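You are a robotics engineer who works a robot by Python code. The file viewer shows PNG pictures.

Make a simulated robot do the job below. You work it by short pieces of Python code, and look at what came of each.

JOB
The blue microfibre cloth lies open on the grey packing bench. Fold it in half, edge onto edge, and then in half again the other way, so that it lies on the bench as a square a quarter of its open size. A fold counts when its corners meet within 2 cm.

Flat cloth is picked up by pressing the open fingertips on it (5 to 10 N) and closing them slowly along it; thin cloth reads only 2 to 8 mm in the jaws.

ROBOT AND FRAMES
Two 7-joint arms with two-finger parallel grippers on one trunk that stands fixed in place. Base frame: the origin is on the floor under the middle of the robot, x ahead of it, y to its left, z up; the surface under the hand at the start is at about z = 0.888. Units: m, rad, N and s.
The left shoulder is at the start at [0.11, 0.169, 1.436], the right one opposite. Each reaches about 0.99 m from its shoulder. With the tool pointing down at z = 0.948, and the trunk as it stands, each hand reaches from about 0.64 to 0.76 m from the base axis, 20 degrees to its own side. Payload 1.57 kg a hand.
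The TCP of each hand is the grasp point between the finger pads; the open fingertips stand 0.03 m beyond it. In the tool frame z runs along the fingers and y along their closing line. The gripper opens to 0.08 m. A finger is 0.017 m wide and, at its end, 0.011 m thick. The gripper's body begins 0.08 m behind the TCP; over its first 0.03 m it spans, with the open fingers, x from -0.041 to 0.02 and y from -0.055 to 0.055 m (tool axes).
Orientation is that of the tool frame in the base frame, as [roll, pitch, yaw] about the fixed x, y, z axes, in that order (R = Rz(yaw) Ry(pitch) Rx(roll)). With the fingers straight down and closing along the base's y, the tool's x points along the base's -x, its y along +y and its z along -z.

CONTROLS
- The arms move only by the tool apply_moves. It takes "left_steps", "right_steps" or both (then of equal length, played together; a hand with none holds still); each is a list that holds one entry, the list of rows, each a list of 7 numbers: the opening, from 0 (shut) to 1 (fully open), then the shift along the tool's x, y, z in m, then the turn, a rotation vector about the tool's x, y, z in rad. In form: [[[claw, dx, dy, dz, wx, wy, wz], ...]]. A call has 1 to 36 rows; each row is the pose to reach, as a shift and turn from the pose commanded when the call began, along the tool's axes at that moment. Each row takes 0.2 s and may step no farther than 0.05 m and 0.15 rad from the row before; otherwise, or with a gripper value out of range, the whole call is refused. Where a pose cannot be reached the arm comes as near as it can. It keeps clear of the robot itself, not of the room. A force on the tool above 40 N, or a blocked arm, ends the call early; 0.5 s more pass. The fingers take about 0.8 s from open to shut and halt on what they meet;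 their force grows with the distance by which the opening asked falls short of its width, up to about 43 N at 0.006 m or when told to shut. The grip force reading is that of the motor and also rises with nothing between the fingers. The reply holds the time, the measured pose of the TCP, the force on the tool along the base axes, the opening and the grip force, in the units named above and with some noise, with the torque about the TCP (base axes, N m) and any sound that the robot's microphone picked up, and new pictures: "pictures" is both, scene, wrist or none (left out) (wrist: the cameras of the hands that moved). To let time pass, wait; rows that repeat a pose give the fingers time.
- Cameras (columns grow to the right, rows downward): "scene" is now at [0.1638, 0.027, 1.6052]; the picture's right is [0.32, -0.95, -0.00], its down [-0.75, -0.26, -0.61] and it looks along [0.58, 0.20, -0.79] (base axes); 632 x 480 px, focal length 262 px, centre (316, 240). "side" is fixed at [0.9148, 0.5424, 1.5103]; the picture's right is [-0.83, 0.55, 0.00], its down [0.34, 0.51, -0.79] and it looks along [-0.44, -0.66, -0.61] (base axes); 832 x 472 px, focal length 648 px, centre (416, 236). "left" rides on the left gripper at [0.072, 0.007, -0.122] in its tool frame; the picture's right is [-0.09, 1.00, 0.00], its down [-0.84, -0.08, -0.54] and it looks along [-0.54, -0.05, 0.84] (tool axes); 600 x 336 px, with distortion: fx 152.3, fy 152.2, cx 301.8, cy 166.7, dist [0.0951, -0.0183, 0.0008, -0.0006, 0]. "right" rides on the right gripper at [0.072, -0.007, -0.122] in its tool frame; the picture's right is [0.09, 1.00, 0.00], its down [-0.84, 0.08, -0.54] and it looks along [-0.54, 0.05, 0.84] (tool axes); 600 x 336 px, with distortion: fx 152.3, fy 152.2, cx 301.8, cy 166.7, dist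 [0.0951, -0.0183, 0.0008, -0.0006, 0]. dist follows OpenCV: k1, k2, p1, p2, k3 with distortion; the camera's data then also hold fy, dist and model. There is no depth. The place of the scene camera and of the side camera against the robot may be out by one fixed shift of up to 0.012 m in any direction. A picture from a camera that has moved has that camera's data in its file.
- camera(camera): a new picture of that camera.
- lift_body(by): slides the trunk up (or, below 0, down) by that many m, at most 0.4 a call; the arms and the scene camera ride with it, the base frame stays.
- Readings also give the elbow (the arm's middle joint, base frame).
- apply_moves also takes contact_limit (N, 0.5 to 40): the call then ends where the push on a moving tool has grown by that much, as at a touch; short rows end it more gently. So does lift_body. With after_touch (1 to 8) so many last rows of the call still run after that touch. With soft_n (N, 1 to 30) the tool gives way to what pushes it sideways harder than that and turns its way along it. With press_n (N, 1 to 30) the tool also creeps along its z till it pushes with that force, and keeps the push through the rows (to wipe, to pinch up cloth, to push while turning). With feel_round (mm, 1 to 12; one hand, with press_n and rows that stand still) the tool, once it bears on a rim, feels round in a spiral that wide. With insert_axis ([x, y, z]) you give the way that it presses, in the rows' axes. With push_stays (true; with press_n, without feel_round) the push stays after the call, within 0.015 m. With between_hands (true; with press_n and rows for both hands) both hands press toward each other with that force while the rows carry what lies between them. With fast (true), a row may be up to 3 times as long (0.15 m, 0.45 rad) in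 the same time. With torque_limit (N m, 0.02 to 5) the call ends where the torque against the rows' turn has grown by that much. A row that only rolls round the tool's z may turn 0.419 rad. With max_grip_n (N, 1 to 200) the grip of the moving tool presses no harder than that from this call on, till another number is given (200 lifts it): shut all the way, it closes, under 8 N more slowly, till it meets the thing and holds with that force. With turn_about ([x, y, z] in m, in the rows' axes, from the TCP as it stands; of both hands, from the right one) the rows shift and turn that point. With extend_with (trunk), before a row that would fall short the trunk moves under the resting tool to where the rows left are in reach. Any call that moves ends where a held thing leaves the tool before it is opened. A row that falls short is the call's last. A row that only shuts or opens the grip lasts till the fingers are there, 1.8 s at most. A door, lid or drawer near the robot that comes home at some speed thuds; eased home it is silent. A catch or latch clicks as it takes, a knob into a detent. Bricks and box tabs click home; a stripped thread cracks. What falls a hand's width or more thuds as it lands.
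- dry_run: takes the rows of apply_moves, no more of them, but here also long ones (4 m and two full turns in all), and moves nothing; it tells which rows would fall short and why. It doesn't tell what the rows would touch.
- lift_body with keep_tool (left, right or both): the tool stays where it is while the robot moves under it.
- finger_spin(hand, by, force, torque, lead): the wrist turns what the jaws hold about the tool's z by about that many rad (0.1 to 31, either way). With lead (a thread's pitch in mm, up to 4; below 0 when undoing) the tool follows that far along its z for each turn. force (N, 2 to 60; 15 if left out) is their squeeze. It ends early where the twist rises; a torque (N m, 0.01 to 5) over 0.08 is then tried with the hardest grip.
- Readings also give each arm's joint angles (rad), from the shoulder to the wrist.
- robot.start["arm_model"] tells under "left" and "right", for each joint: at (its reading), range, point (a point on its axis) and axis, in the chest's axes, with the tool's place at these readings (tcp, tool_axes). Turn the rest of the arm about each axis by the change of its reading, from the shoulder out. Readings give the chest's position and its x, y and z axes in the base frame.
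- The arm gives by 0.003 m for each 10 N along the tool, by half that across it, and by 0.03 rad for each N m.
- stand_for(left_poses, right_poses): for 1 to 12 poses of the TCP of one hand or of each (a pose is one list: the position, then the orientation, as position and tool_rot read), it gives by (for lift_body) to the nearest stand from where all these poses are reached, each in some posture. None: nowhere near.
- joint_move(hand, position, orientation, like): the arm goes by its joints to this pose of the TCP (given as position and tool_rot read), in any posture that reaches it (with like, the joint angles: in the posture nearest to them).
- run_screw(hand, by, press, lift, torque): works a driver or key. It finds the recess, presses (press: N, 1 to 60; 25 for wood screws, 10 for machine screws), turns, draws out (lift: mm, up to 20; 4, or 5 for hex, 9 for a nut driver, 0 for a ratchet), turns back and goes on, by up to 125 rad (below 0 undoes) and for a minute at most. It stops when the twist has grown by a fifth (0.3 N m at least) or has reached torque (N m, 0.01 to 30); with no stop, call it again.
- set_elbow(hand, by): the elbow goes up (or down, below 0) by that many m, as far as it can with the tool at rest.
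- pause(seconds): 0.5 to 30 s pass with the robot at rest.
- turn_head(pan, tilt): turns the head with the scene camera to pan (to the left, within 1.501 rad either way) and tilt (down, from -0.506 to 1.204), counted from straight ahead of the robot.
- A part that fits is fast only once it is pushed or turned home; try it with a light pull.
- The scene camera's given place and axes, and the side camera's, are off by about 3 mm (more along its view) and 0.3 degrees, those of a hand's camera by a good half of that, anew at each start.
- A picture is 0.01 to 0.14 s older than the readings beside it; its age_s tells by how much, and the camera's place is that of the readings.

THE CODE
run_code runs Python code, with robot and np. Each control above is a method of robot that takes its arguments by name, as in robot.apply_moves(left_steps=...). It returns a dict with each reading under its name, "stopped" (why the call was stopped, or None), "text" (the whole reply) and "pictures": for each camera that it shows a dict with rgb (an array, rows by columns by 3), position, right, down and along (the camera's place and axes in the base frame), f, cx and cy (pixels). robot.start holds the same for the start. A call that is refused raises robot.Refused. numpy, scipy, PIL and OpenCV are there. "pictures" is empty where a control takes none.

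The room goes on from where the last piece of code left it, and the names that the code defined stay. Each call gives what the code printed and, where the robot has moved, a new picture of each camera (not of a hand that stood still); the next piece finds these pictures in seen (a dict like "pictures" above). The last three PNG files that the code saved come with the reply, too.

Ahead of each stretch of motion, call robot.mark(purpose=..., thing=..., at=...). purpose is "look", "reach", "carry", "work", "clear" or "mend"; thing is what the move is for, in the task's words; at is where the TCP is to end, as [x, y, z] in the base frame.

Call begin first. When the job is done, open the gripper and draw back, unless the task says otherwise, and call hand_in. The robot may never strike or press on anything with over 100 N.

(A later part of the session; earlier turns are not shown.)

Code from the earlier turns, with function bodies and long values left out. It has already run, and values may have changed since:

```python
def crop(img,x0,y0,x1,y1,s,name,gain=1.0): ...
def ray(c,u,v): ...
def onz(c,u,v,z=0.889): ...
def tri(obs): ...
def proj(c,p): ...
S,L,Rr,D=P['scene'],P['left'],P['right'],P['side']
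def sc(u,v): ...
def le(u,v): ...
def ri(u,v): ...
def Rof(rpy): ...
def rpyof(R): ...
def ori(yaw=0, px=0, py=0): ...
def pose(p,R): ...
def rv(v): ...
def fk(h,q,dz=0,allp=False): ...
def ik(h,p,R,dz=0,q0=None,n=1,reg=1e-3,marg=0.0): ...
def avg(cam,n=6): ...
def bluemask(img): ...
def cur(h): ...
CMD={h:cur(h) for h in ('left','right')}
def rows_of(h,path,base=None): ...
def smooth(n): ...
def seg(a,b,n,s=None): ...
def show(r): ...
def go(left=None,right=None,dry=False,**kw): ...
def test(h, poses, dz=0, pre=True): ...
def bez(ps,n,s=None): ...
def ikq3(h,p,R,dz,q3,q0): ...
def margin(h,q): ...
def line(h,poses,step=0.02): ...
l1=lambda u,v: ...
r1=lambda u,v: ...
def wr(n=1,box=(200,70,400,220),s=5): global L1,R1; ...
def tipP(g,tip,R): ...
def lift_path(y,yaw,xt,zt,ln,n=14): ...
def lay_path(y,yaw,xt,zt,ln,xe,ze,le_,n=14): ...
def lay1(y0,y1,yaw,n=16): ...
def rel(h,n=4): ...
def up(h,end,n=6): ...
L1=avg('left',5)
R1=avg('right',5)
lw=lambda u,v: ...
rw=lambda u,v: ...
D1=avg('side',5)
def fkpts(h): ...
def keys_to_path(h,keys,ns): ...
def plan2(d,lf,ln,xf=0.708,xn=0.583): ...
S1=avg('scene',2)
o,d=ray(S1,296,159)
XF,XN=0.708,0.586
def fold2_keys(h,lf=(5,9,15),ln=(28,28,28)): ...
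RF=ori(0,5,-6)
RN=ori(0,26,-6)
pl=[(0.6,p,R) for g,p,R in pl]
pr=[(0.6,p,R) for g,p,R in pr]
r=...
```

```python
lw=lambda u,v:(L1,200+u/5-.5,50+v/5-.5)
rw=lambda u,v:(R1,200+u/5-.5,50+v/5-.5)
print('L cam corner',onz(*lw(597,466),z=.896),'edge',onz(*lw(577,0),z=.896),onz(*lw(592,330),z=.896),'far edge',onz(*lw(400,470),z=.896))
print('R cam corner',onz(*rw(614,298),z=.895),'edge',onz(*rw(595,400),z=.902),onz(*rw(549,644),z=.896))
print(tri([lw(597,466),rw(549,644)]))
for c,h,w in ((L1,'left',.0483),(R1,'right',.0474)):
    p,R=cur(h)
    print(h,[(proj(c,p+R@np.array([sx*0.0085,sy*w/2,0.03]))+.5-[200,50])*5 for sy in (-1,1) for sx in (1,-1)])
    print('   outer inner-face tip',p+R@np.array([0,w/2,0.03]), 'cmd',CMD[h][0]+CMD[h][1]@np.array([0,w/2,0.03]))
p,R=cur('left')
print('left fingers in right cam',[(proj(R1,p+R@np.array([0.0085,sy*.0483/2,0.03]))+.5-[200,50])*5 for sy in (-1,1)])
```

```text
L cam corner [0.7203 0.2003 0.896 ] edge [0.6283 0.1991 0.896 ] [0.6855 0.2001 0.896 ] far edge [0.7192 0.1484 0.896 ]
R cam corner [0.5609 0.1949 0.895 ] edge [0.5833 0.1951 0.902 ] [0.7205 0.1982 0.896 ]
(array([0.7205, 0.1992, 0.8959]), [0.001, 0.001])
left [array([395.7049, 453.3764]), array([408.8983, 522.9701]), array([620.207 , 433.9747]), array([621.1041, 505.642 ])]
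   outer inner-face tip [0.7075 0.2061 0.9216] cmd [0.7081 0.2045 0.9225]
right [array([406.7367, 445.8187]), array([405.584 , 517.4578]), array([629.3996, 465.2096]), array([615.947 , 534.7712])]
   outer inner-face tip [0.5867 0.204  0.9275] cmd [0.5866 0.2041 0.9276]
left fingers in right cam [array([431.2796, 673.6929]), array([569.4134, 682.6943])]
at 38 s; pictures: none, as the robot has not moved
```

```python
kl=tipP(.6,[XF,0.179,0.895],RF);kr=tipP(.6,[XN-0.001,0.1778,0.898],RN)
robot.mark(purpose='reach',thing='left short edge of the half-folded blue microfibre cloth',at=[float(x) for x in kl[1]])
r=go(seg((.6,*CMD['left']),kl,4),seg((.6,*CMD['right']),kr,4))
r=go([(.6,*CMD['left'])]*5,[(.6,*CMD['right'])]*5,press_n=6)
for h in ('left','right'):
    p,R=cur(h);print(h,'tip',p+0.03*R[:,2],'outer low',p+R@np.array([0.0085,0.024+0.008,0.03]),'inner low',p+R@np.array([0.0085,-0.024,0.03]))
wr(2,box=(220,80,380,200),s=6)
D1=avg('side',2);crop(D1['rgb'],350,330,540,472,6,'c.png',2.8)
```

```text
stopped None t 39.6
left [0.705, 0.1825, 0.9252] [-3.036, 0.086, -3.141] F [0.3, 0.3, 0.2] M [0.0, 0.0, 0.0] open 0.0483 0.0 q [-0.363, 0.48, 0.291, -0.047, 0.206, -0.405, -0.286]
right [0.5708, 0.1805, 0.9254] [-3.027, 0.454, -3.111] F [-0.3, 0.6, 0.3] M [-0.02, 0.0, -0.04] open 0.0474 0.1 q [-1.431, 0.237, 0.426, 0.222, 0.192, -0.518, 0.885]
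stopped None t 40.8
left [0.7058, 0.1826, 0.9212] [-3.039, 0.086, -3.14] F [0.4, 1.3, 5.7] M [0.09, 0.04, 0.02] open 0.0483 0.0 q [-0.342, 0.471, 0.276, -0.037, 0.213, -0.41, -0.269]
right [0.5715, 0.1804, 0.9213] [-3.028, 0.455, -3.113] F [-2.8, -1.2, 6.9] M [0.08, 0.08, 0.04] open 0.0475 0.1 q [-1.431, 0.241, 0.422, 0.211, 0.182, -0.51, 0.876]
left tip [0.7084 0.1795 0.8915] outer low [0.7001 0.2114 0.8875] inner low [0.6997 0.1556 0.8932]
right tip [0.5847 0.1774 0.8945] outer low [0.5777 0.209  0.8875] inner low [0.5765 0.1533 0.8932]
at 41 s; pictures: scene, right, left, side, a.png, b.png, c.png
```

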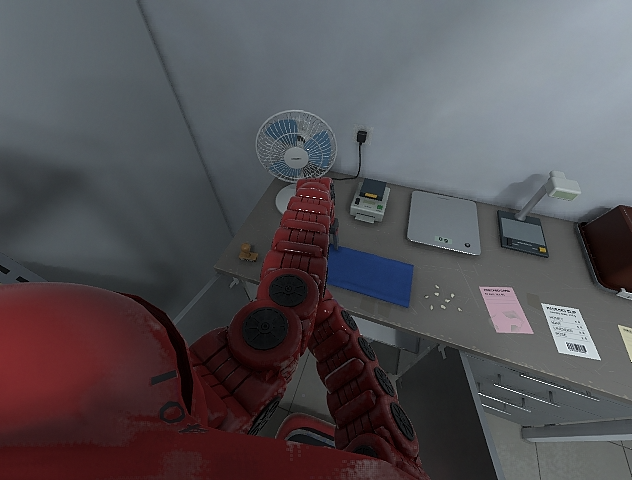

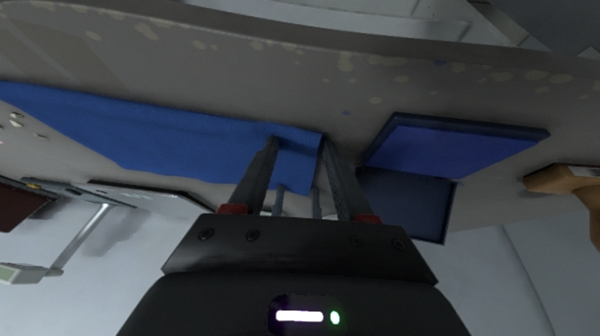

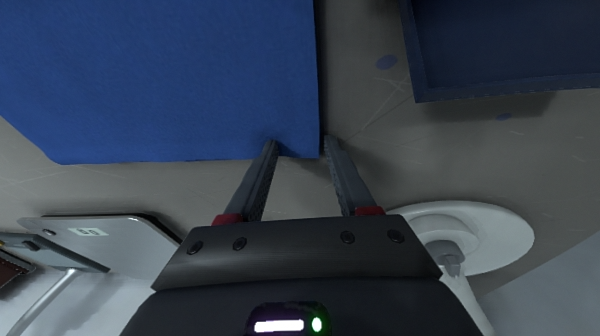

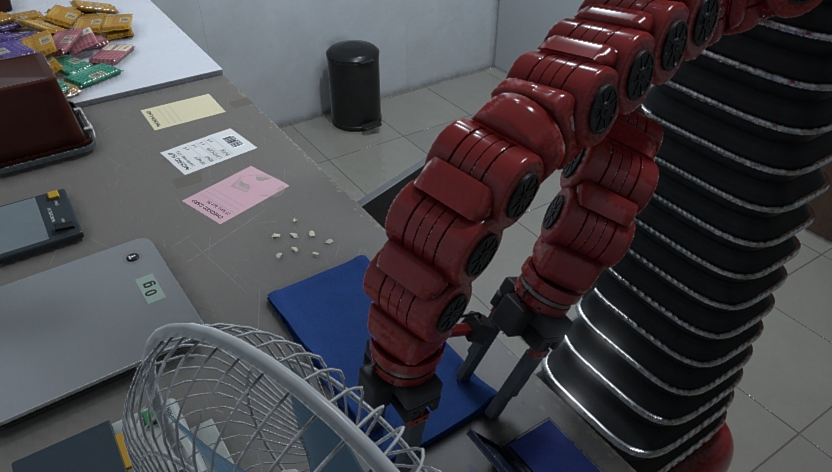

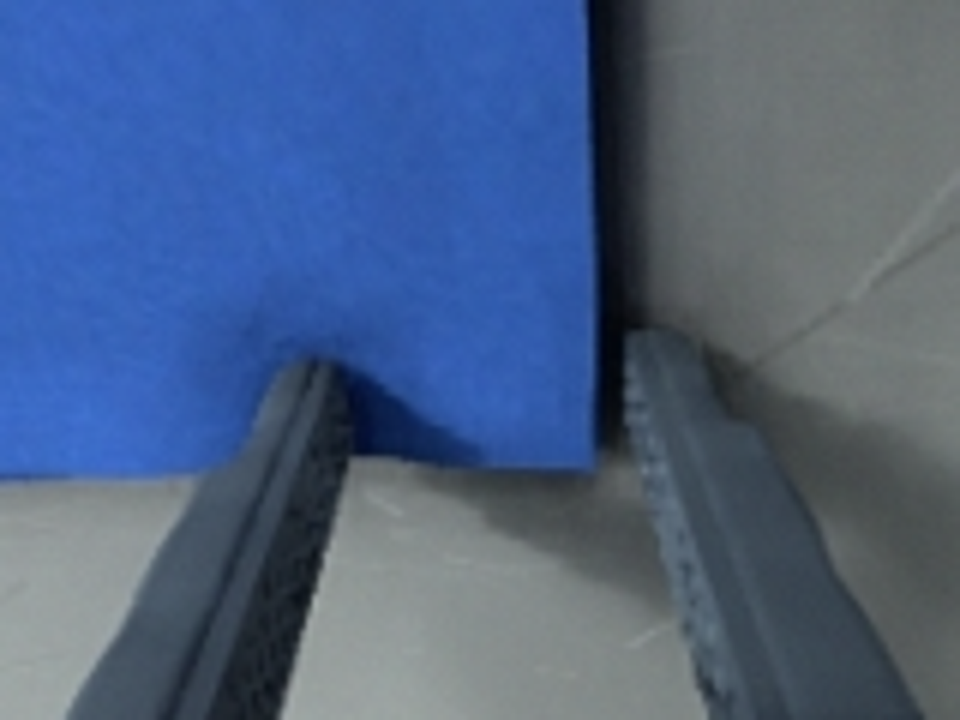

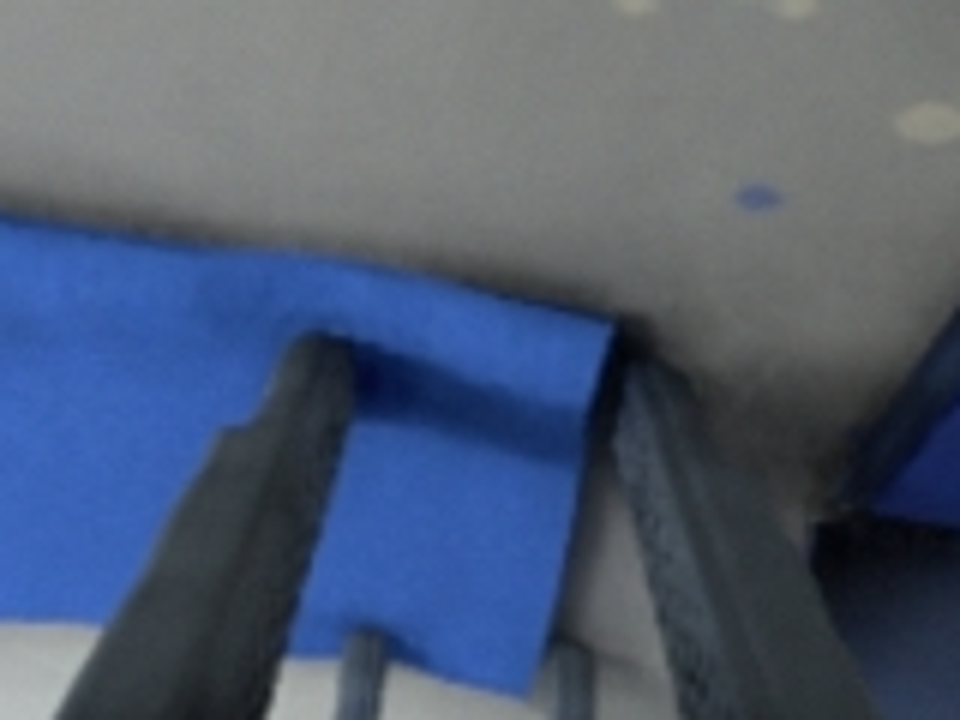

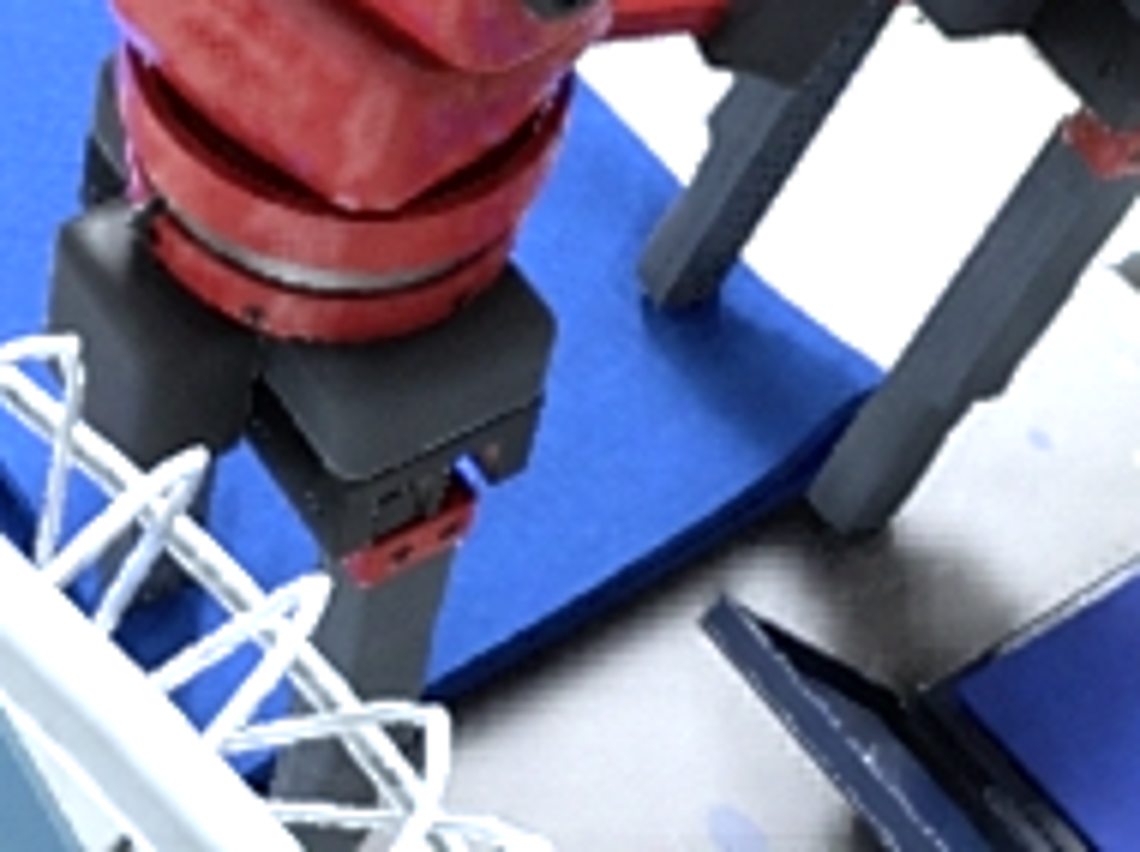

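```python
CMD['left']=(kl[1]+RF[:,2]*0.0055,RF);CMD['right']=(kr[1]+RN[:,2]*0.0059,RN)
def pinch2(h,l):
    p,R=CMD[h];anchor=p+R@np.array([0.0085,-0.024,0.03]);out=[]
    ws=list(np.linspace(0.048,0,15)[1:])+[0,0]
    for w in ws:
        we=max(w,0.012);t=(0.048-we)/0.036;Rk=ori(0,l,-6-4*t)
        out.append((w/0.08,anchor-Rk@np.array([0.0085,-we/2,0.03]),Rk))
    return out
pl=pinch2('left',5);pr=pinch2('right',26)
r=go(pl,pr,dry=True)
if 'short' not in r['text']:
    robot.mark(purpose='work',thing='pinch up both layers at the left edge of the blue microfibre cloth',at=[float(x) for x in pl[-1][1]])
    r=go(pl,pr,press_n=6)
    wr(2,box=(220,80,380,200),s=6)
    D1=avg('side',2);crop(D1['rgb'],350,330,540,472,6,'c.png',2.8)
```

```text
every row is in reach
stopped None t 45.0
left [0.7058, 0.1665, 0.9232] [-2.965, 0.086, -3.133] F [0.0, -0.1, 5.6] M [-0.03, 0.05, 0.04] open 0.0104 37.7 q [-0.314, 0.478, 0.264, -0.049, 0.276, -0.407, -0.298]
right [0.5747, 0.1645, 0.9213] [-2.958, 0.455, -3.097] F [0.0, 0.8, 8.2] M [-0.07, -0.01, 0.03] open 0.0074 33.8 q [-1.445, 0.248, 0.424, 0.199, 0.129, -0.517, 0.859]
at 45 s; pictures: scene, right, left, side, a.png, b.png, c.png
```

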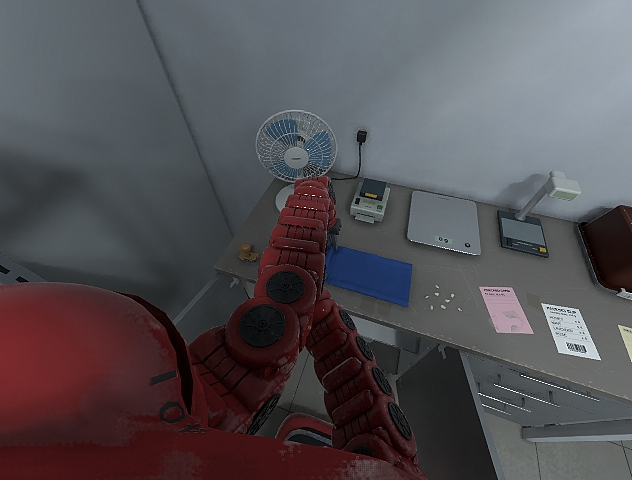

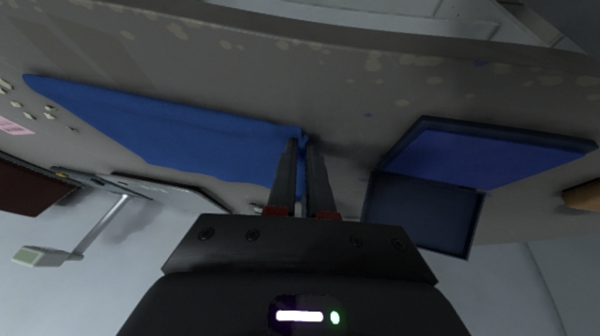

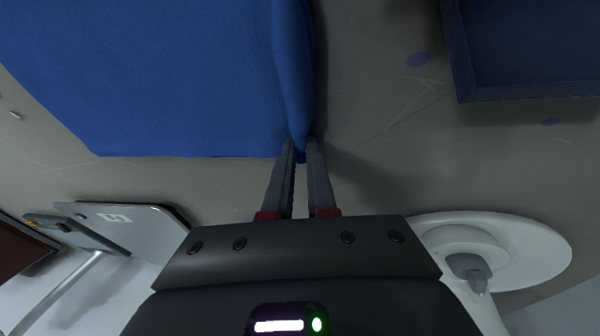

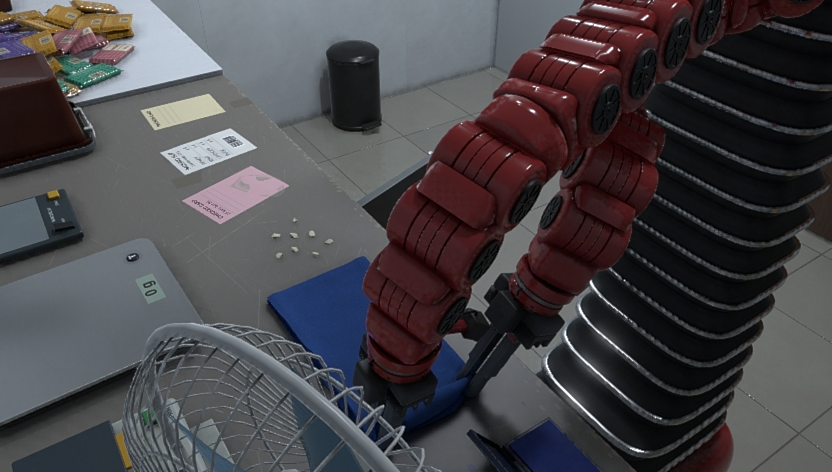

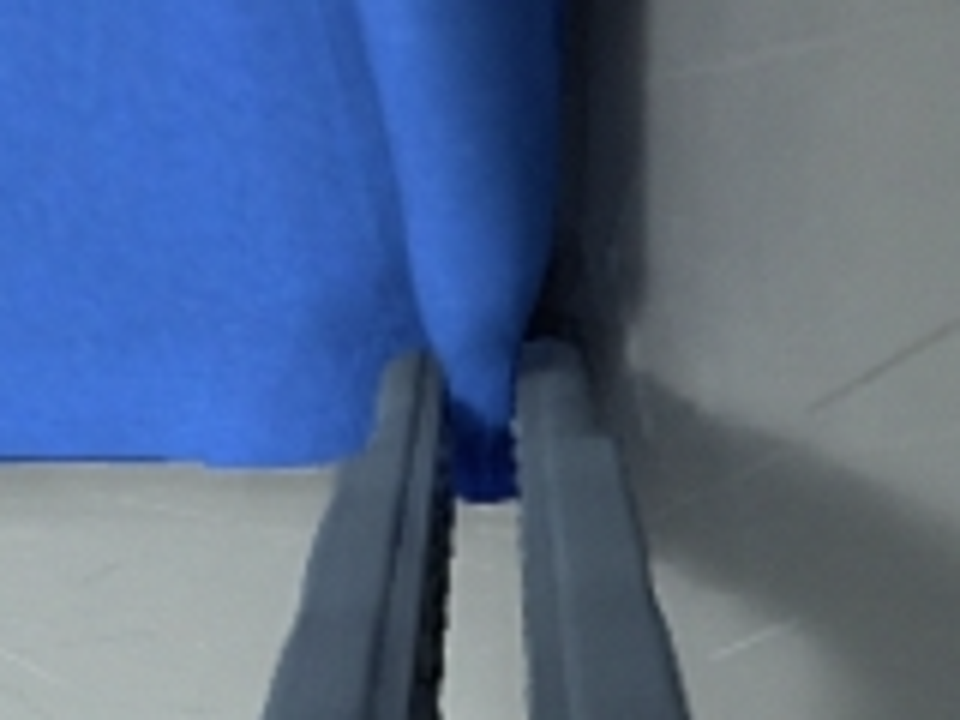

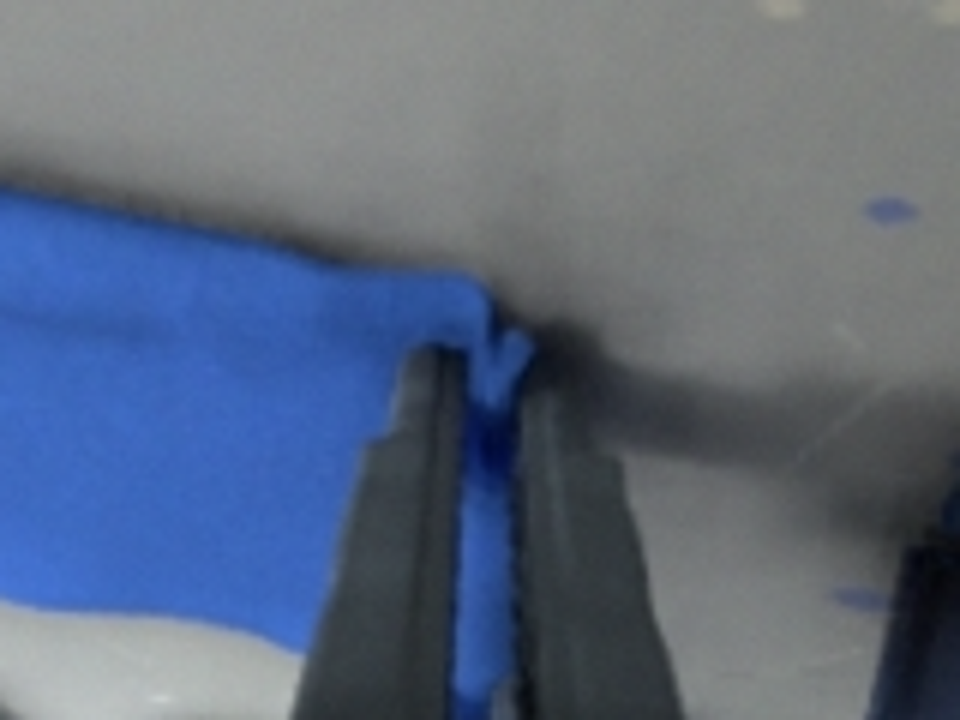

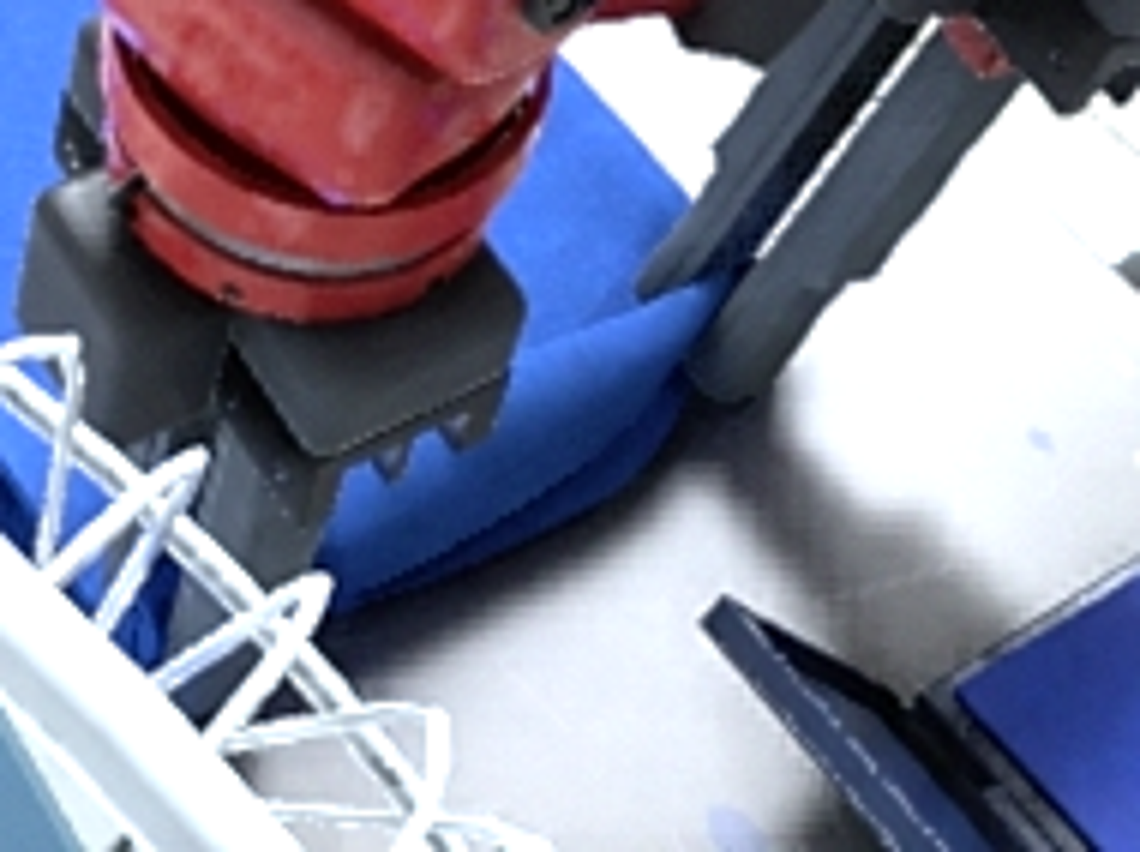

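```python
for h,F in (('left',5.6),('right',7.3)):
    p,R=cur(h);Rc=CMD[h][1];CMD[h]=(p+Rc[:,2]*F*0.0003,Rc)
TIP0={h:CMD[h][0]+0.03*CMD[h][1][:,2] for h in CMD};print(TIP0)
def rise2(h,l0,l1,n=13):
    t0=TIP0[h];s=smooth(n);x=t0[0]
    ps=bez([t0,[x,t0[1]-0.004,0.94],[x,0.095,0.995],[x,0.035,1.0]],n)
    return [tipP(0,p,ori(0,l0+(l1-l0)*t,-10+7*t)) for p,t in zip(ps,s)]
def lay2(h,l0,l1,xe,ye,ze,n=12):
    x=TIP0[h][0];s=smooth(n)
    ps=bez([[x,0.035,1.0],[x,-0.005,0.992],[xe,ye+0.018,ze+0.04],[xe,ye,ze]],n)
    return [tipP(0,p,ori(0,l0+(l1-l0)*t,-3+3*t)) for p,t in zip(ps,s)]
pl=rise2('left',5,9);pr=rise2('right',26,27)
r=go(pl+lay2('left',9,16,0.709,-0.08,0.911),pr+lay2('right',27,28,0.589,-0.08,0.914),dry=True)
if 'short' not in r['text']:
    robot.mark(purpose='work',thing='second fold of the blue microfibre cloth: left edge over to the right',at=[float(x) for x in pl[-1][1]])
    r=go(pl,pr)
    wr(2,box=(100,0,500,220),s=3)
    D1=avg('side',2);crop(D1['rgb'],240,200,540,472,4,'c.png',2.5)
```

```text
{'left': array([0.7085, 0.161 , 0.8921]), 'right': array([0.5887, 0.1591, 0.8928])}
every row is in reach
stopped None t 48.8
left [0.7048, 0.0355, 1.0279] [-3.087, 0.153, -3.14] F [-0.4, -0.1, -0.4] M [0.02, 0.01, -0.04] open 0.0094 35.0 q [-0.922, 0.559, 0.485, -0.049, -0.028, -0.428, -0.051]
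right [0.5751, 0.0352, 1.0257] [-3.081, 0.466, -3.128] F [1.1, 0.2, -0.2] M [-0.08, -0.01, -0.01] open 0.0073 33.6 q [-0.806, 0.148, 0.524, 0.501, 0.761, -0.679, 0.991]
at 49 s; pictures: scene, right, left, side, a.png, b.png, c.png
```

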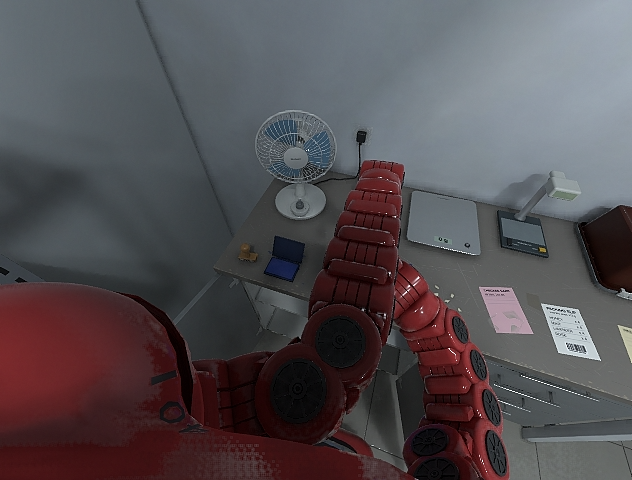

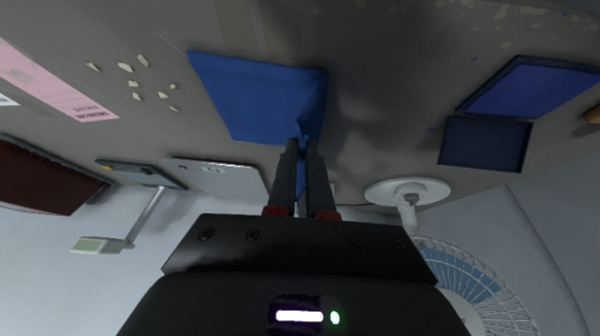

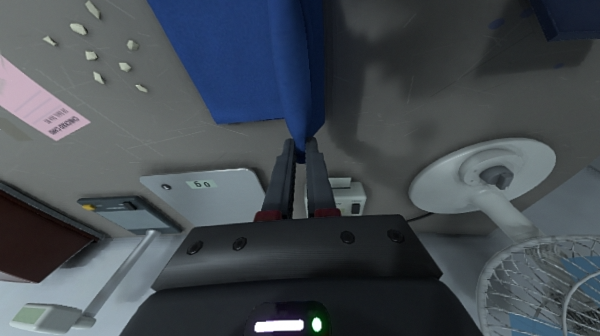

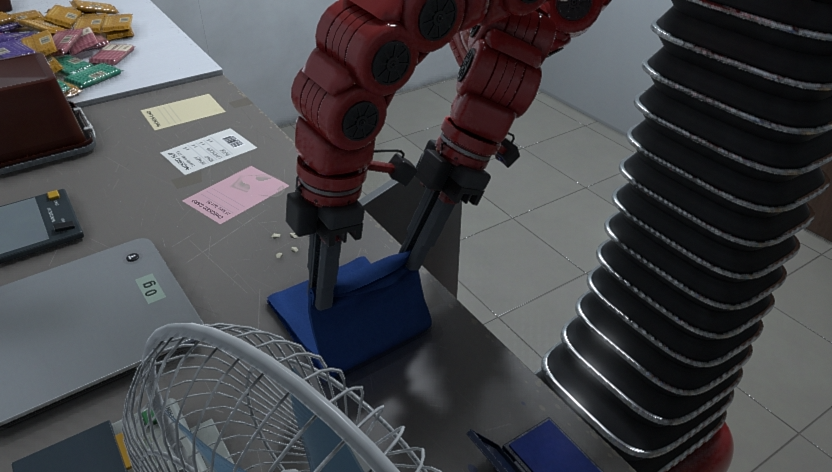

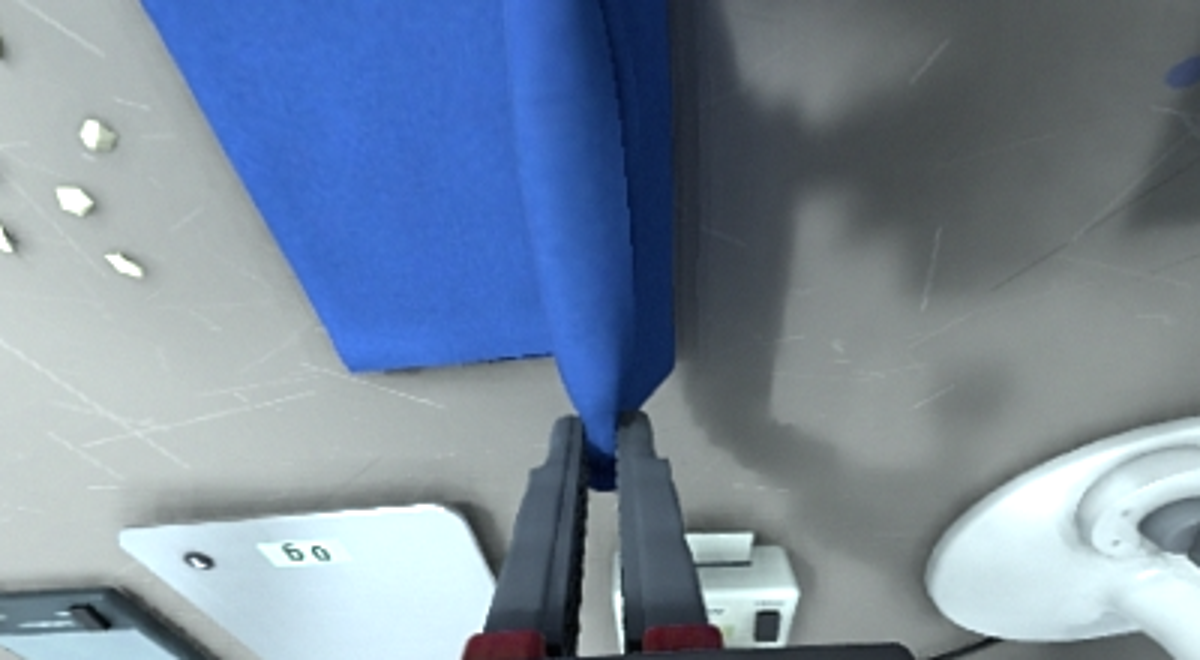

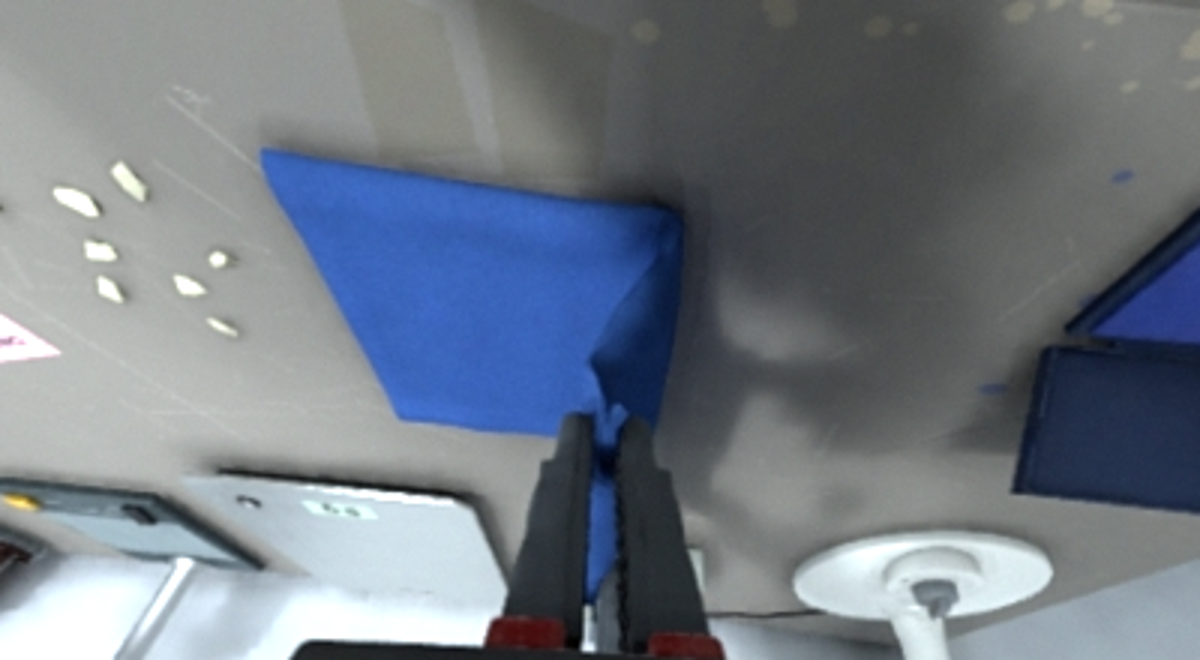

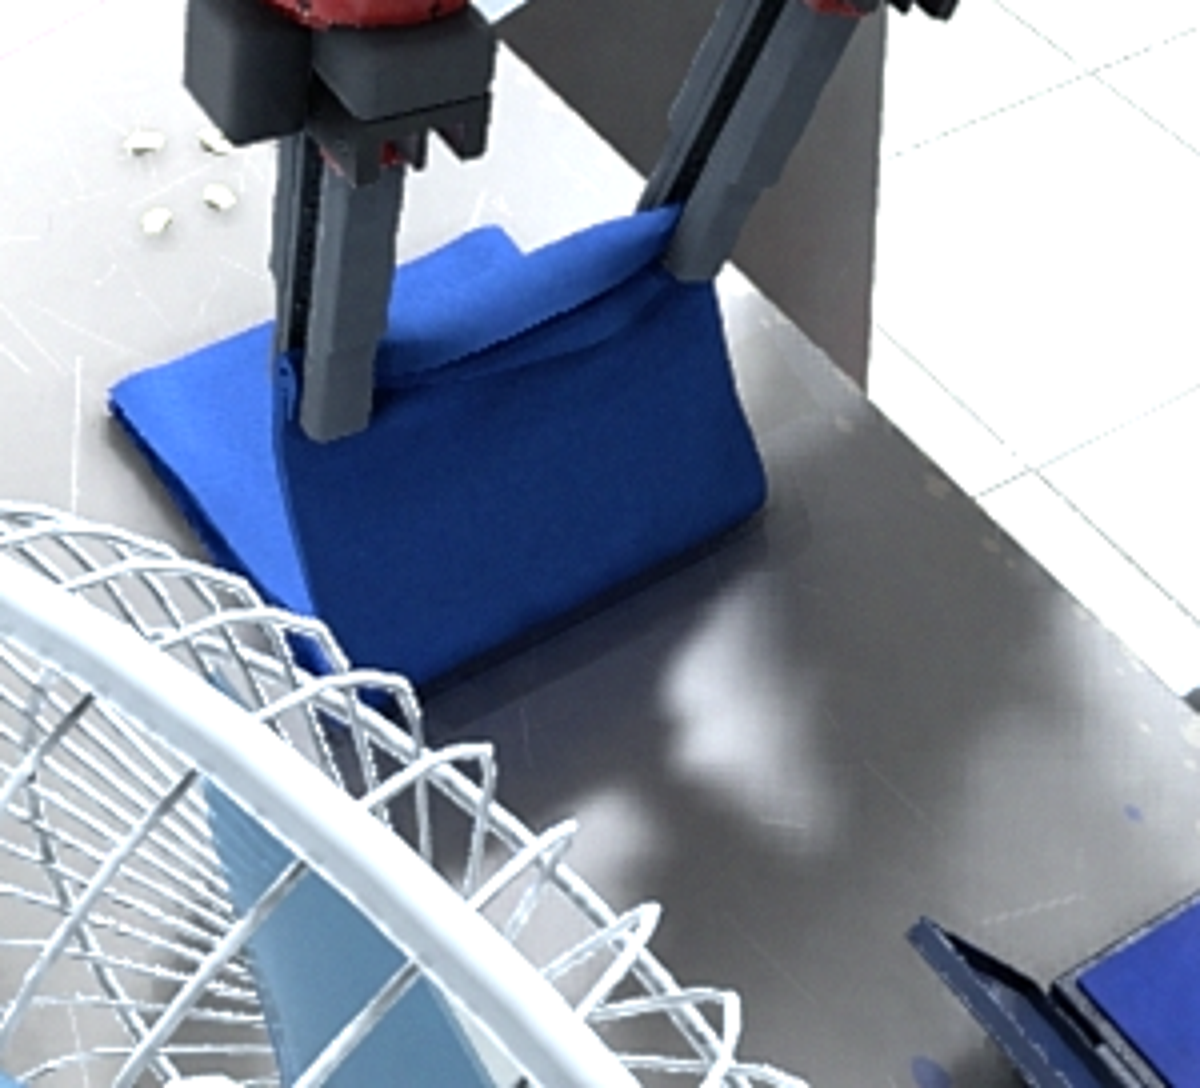

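```python
lw=lambda u,v:(L1,100+u/3-.5,v/3-.5)
rw=lambda u,v:(R1,100+u/3-.5,v/3-.5)
print('FR',onz(*lw(350,372),z=.896),onz(*rw(399,420),z=.896),tri([lw(350,372),rw(399,420)]),onz(D1,240+108/4-.5,200+392/4-.5,.896))
print('right edge',onz(*lw(143,0),z=.898),onz(*rw(330,290),z=.897))
print('NR',onz(*rw(262,150),z=.895),'near edge',onz(*rw(660,206),z=.895),onz(*rw(460,180),z=.895),'bend',onz(*rw(683,220),z=.905),onz(*lw(674,365),z=.905))
```

```text
FR [ 0.7227 -0.1163  0.896 ] [ 0.7243 -0.1172  0.896 ] (array([ 0.7221, -0.1157,  0.8975]), [0.0003, 0.0003]) [ 0.7237 -0.1228  0.896 ]
right edge [ 0.5857 -0.1177  0.898 ] [ 0.6224 -0.1178  0.897 ]
NR [ 0.5633 -0.117   0.895 ] near edge [0.5612 0.0438 0.895 ] [ 0.562  -0.0391  0.895 ] bend [0.5601 0.0535 0.905 ] [0.7269 0.0664 0.905 ]
at 49 s; pictures: none, as the robot has not moved
```

```python
pl=lay2('left',9,16,0.7105,-0.076,0.912,13);pr=lay2('right',27,28,0.589,-0.076,0.916,13)
r=go(pl,pr,dry=True)
if 'short' not in r['text']:
    robot.mark(purpose='work',thing='second fold of the blue microfibre cloth: left edge onto right edge',at=[float(x) for x in pl[-1][1]])
    r=go(pl,pr)
    wr(2,box=(200,0,500,220),s=4)
    D1=avg('side',2);crop(D1['rgb'],240,200,480,400,5,'c.png',2.5)
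```

```text
every row is in reach
stopped None t 52.7
left [0.7025, -0.077, 0.9407] [3.141, 0.275, 3.141] F [0.2, -0.5, -0.1] M [0.01, 0.01, 0.06] open 0.0093 33.9 q [-0.887, 0.459, 0.291, -0.012, 0.024, -0.365, 0.318]
right [0.5734, -0.0768, 0.9403] [-3.136, 0.489, -3.14] F [0.7, 0.2, -0.3] M [-0.09, -0.02, -0.01] open 0.0073 33.1 q [-0.459, 0.049, 0.494, 0.525, 0.73, -0.559, 0.836]
at 53 s; pictures: scene, right, left, side, a.png, b.png, c.png
```

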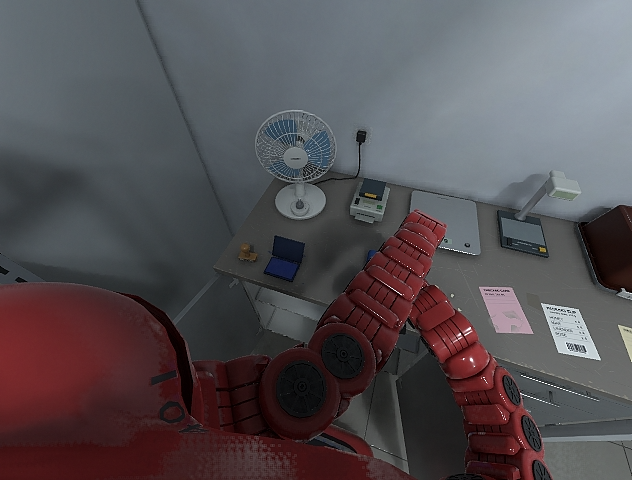

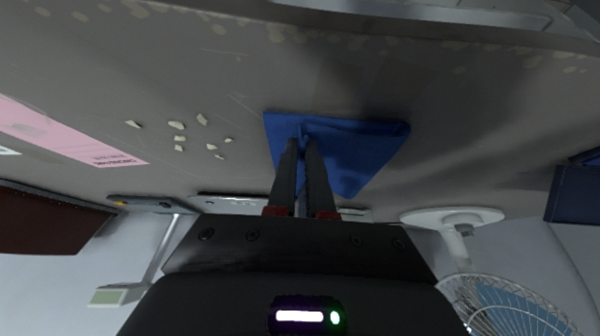

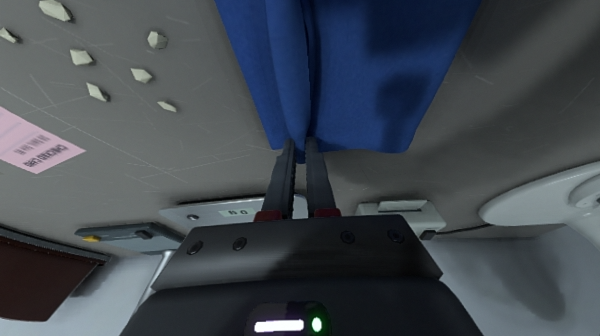

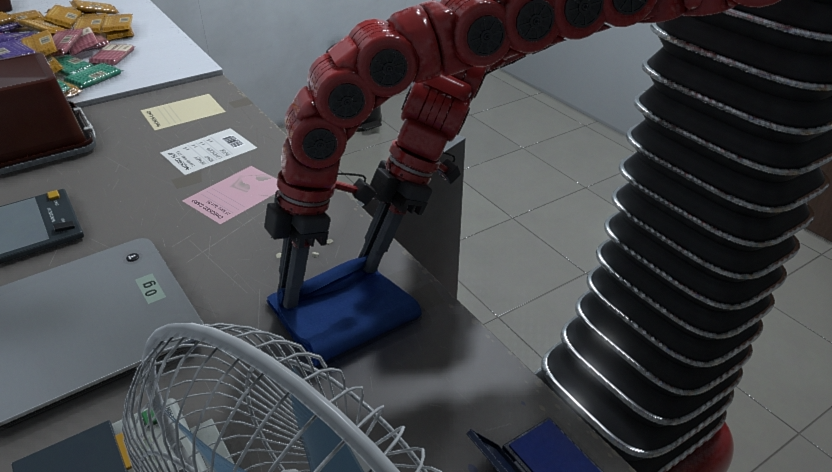

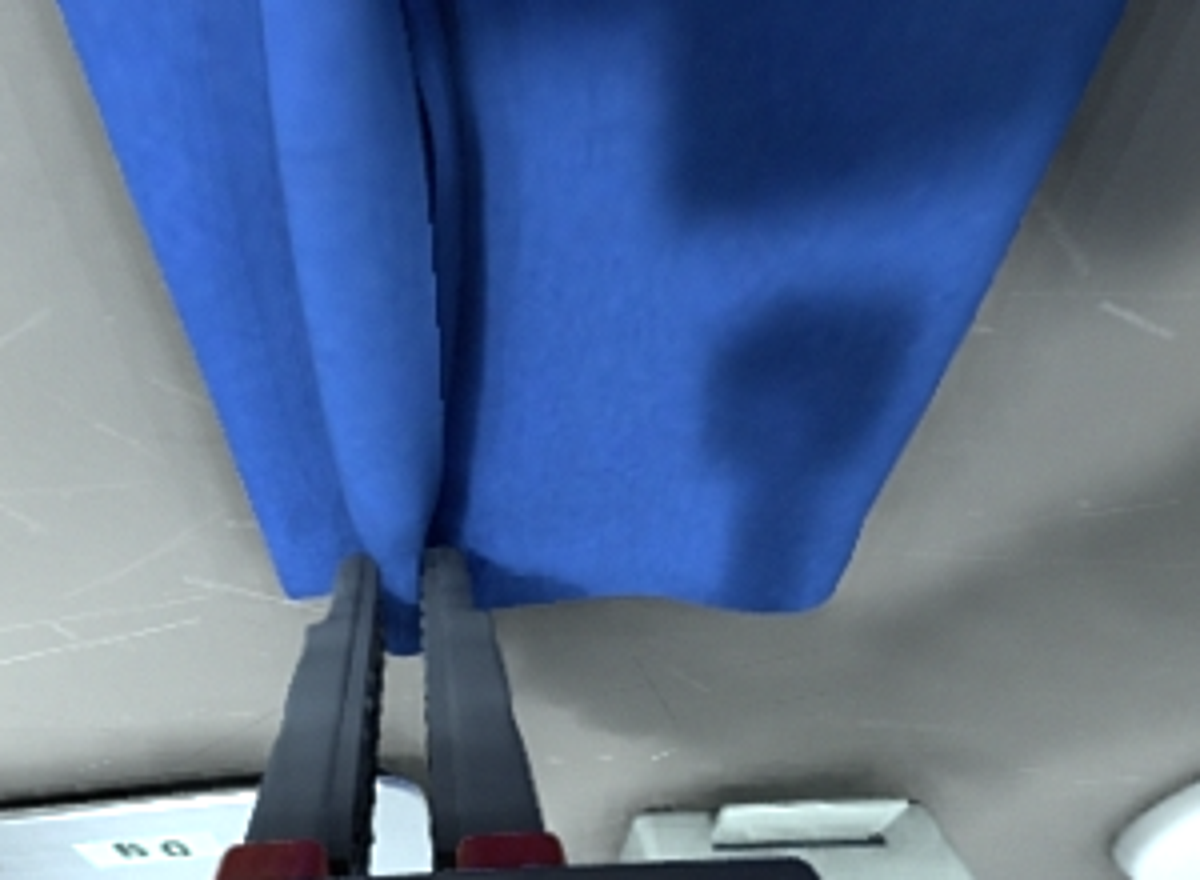

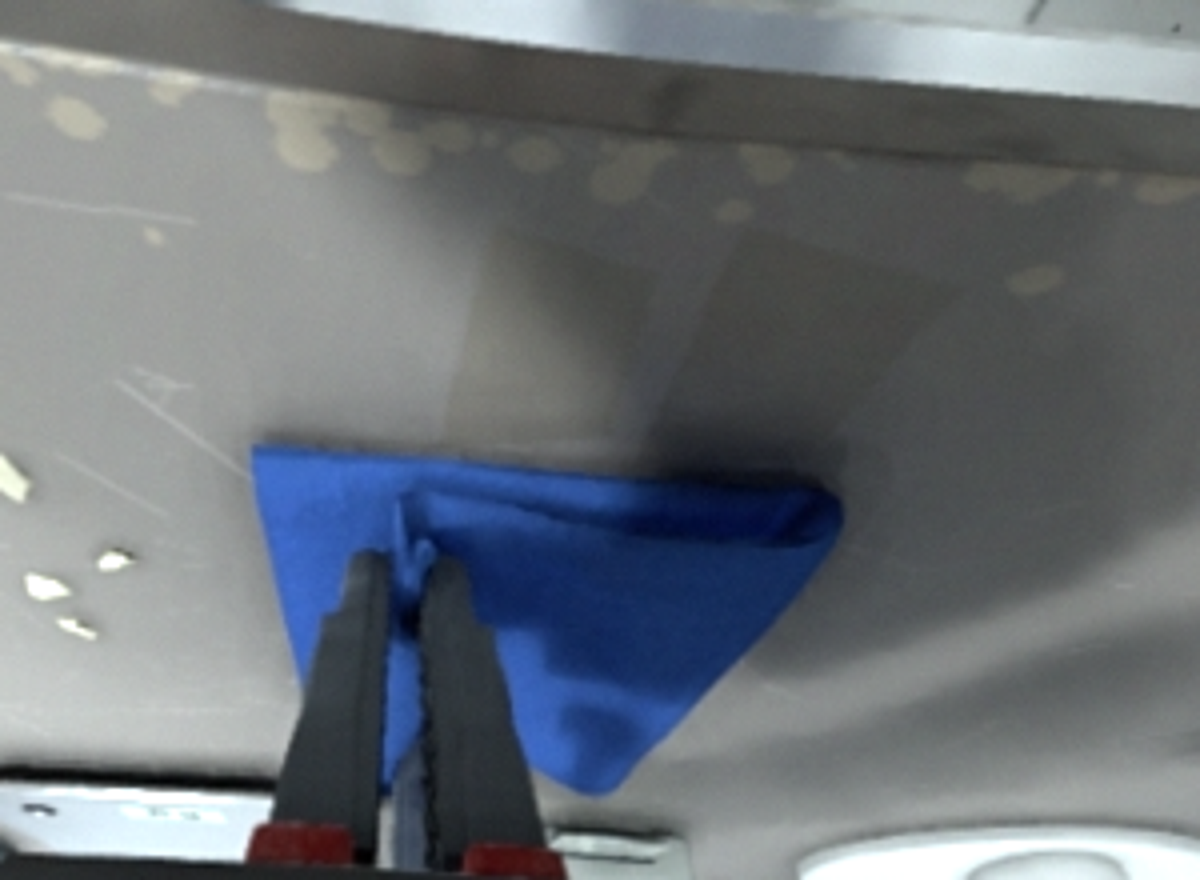

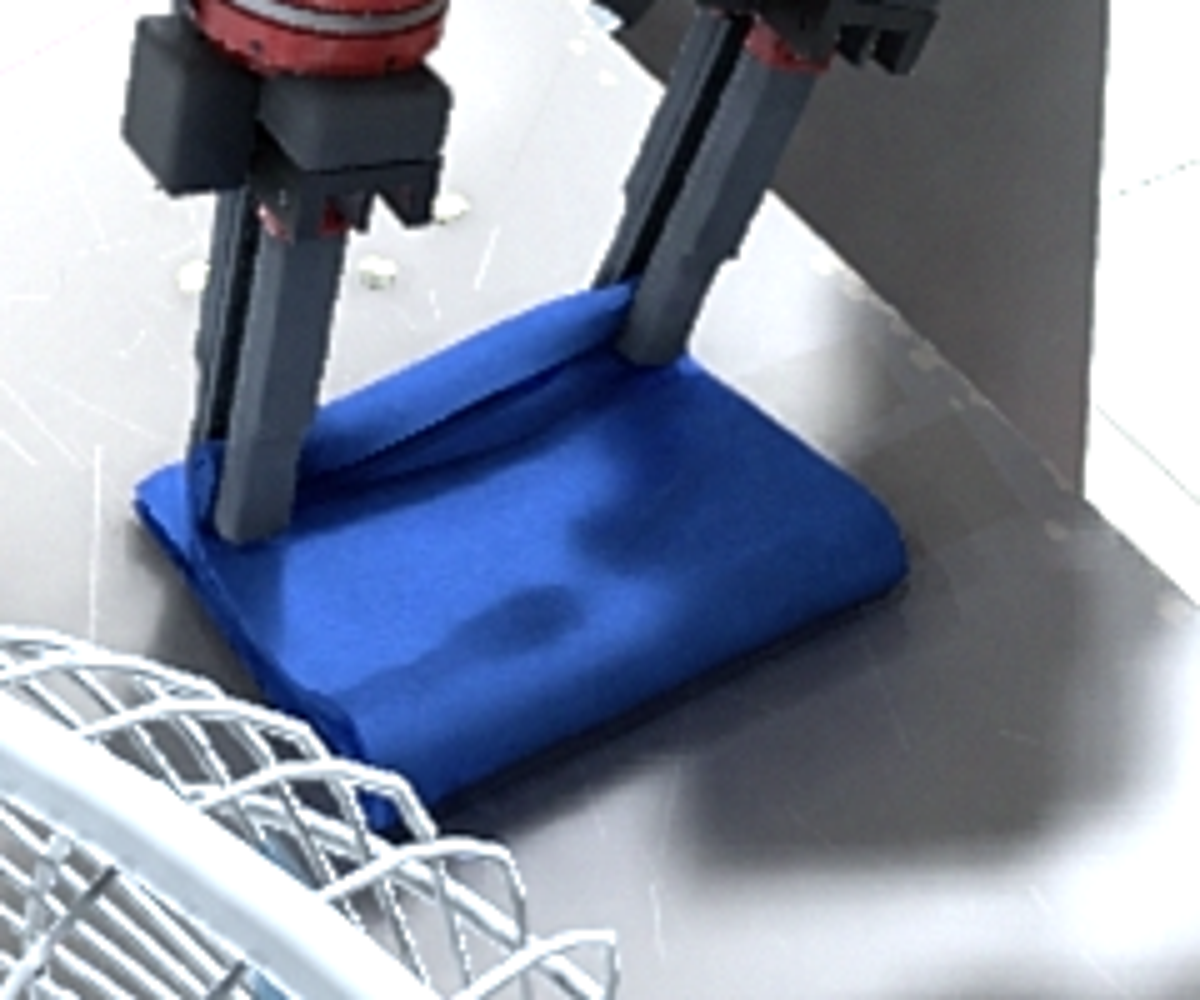

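```python
lw=lambda u,v:(L1,200+u/4-.5,v/4-.5)
rw=lambda u,v:(R1,200+u/4-.5,v/4-.5)
print('FR',onz(*lw(285,599),z=.896),'edge',onz(*lw(58,0),z=.898))
print('NR',onz(*rw(252,446),z=.894),'bend near',onz(*rw(845,515),z=.903),'bend far',onz(*lw(835,590),z=.905),onz(*lw(1125,10),z=.905))
print('top near edge',onz(*rw(410,492),z=.906),onz(*rw(600,527),z=.908),'top far edge',onz(*lw(600,598),z=.904))
for h in CMD:
    p,R=cur(h);print(h,p+0.03*R[:,2])
```

```text
FR [ 0.7264 -0.1167  0.896 ] edge [ 0.604  -0.1196  0.898 ]
NR [ 0.5623 -0.1199  0.894 ] bend near [0.5589 0.0235 0.903 ] bend far [0.7336 0.0458 0.905 ] [0.6205 0.0374 0.905 ]
top near edge [ 0.56   -0.0806  0.906 ] [ 0.5638 -0.0335  0.908 ] top far edge [ 0.7295 -0.0204  0.904 ]
left [ 0.7106 -0.077   0.9118]
right [ 0.5875 -0.0769  0.9138]
at 53 s; pictures: none, as the robot has not moved
```

```python
robot.mark(purpose='clear',thing='let go of the folded edge of the blue microfibre cloth',at=[0.7025,-0.060,0.943])
def rel2(h,g0,n=4):
    p,R=CMD[h];return [(g0+(0.6-g0)*t,p+np.array([0,0.016*t,0.002*t]),R) for t in np.arange(1,n+1)/n]
pl=rel2('left',0.12);pr=rel2('right',0.1)
r=go(pl,pr)
wr(2,box=(200,0,500,220),s=4)
D1=avg('side',2);crop(D1['rgb'],240,200,480,400,5,'c.png',2.5)
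```

```text
stopped None t 54.0
left [0.7019, -0.0612, 0.9416] [3.138, 0.28, -3.141] F [-0.2, 0.5, 0.0] M [0.0, 0.01, 0.02] open 0.048 0.0 q [-0.932, 0.469, 0.339, -0.031, 0.028, -0.349, 0.265]
right [0.5733, -0.0612, 0.9428] [-3.139, 0.488, -3.141] F [-0.4, 0.0, 0.1] M [0.0, 0.03, -0.01] open 0.0483 0.1 q [-0.503, 0.056, 0.482, 0.524, 0.7, -0.571, 0.855]
at 54 s; pictures: scene, right, left, side, a.png, b.png, c.png
```

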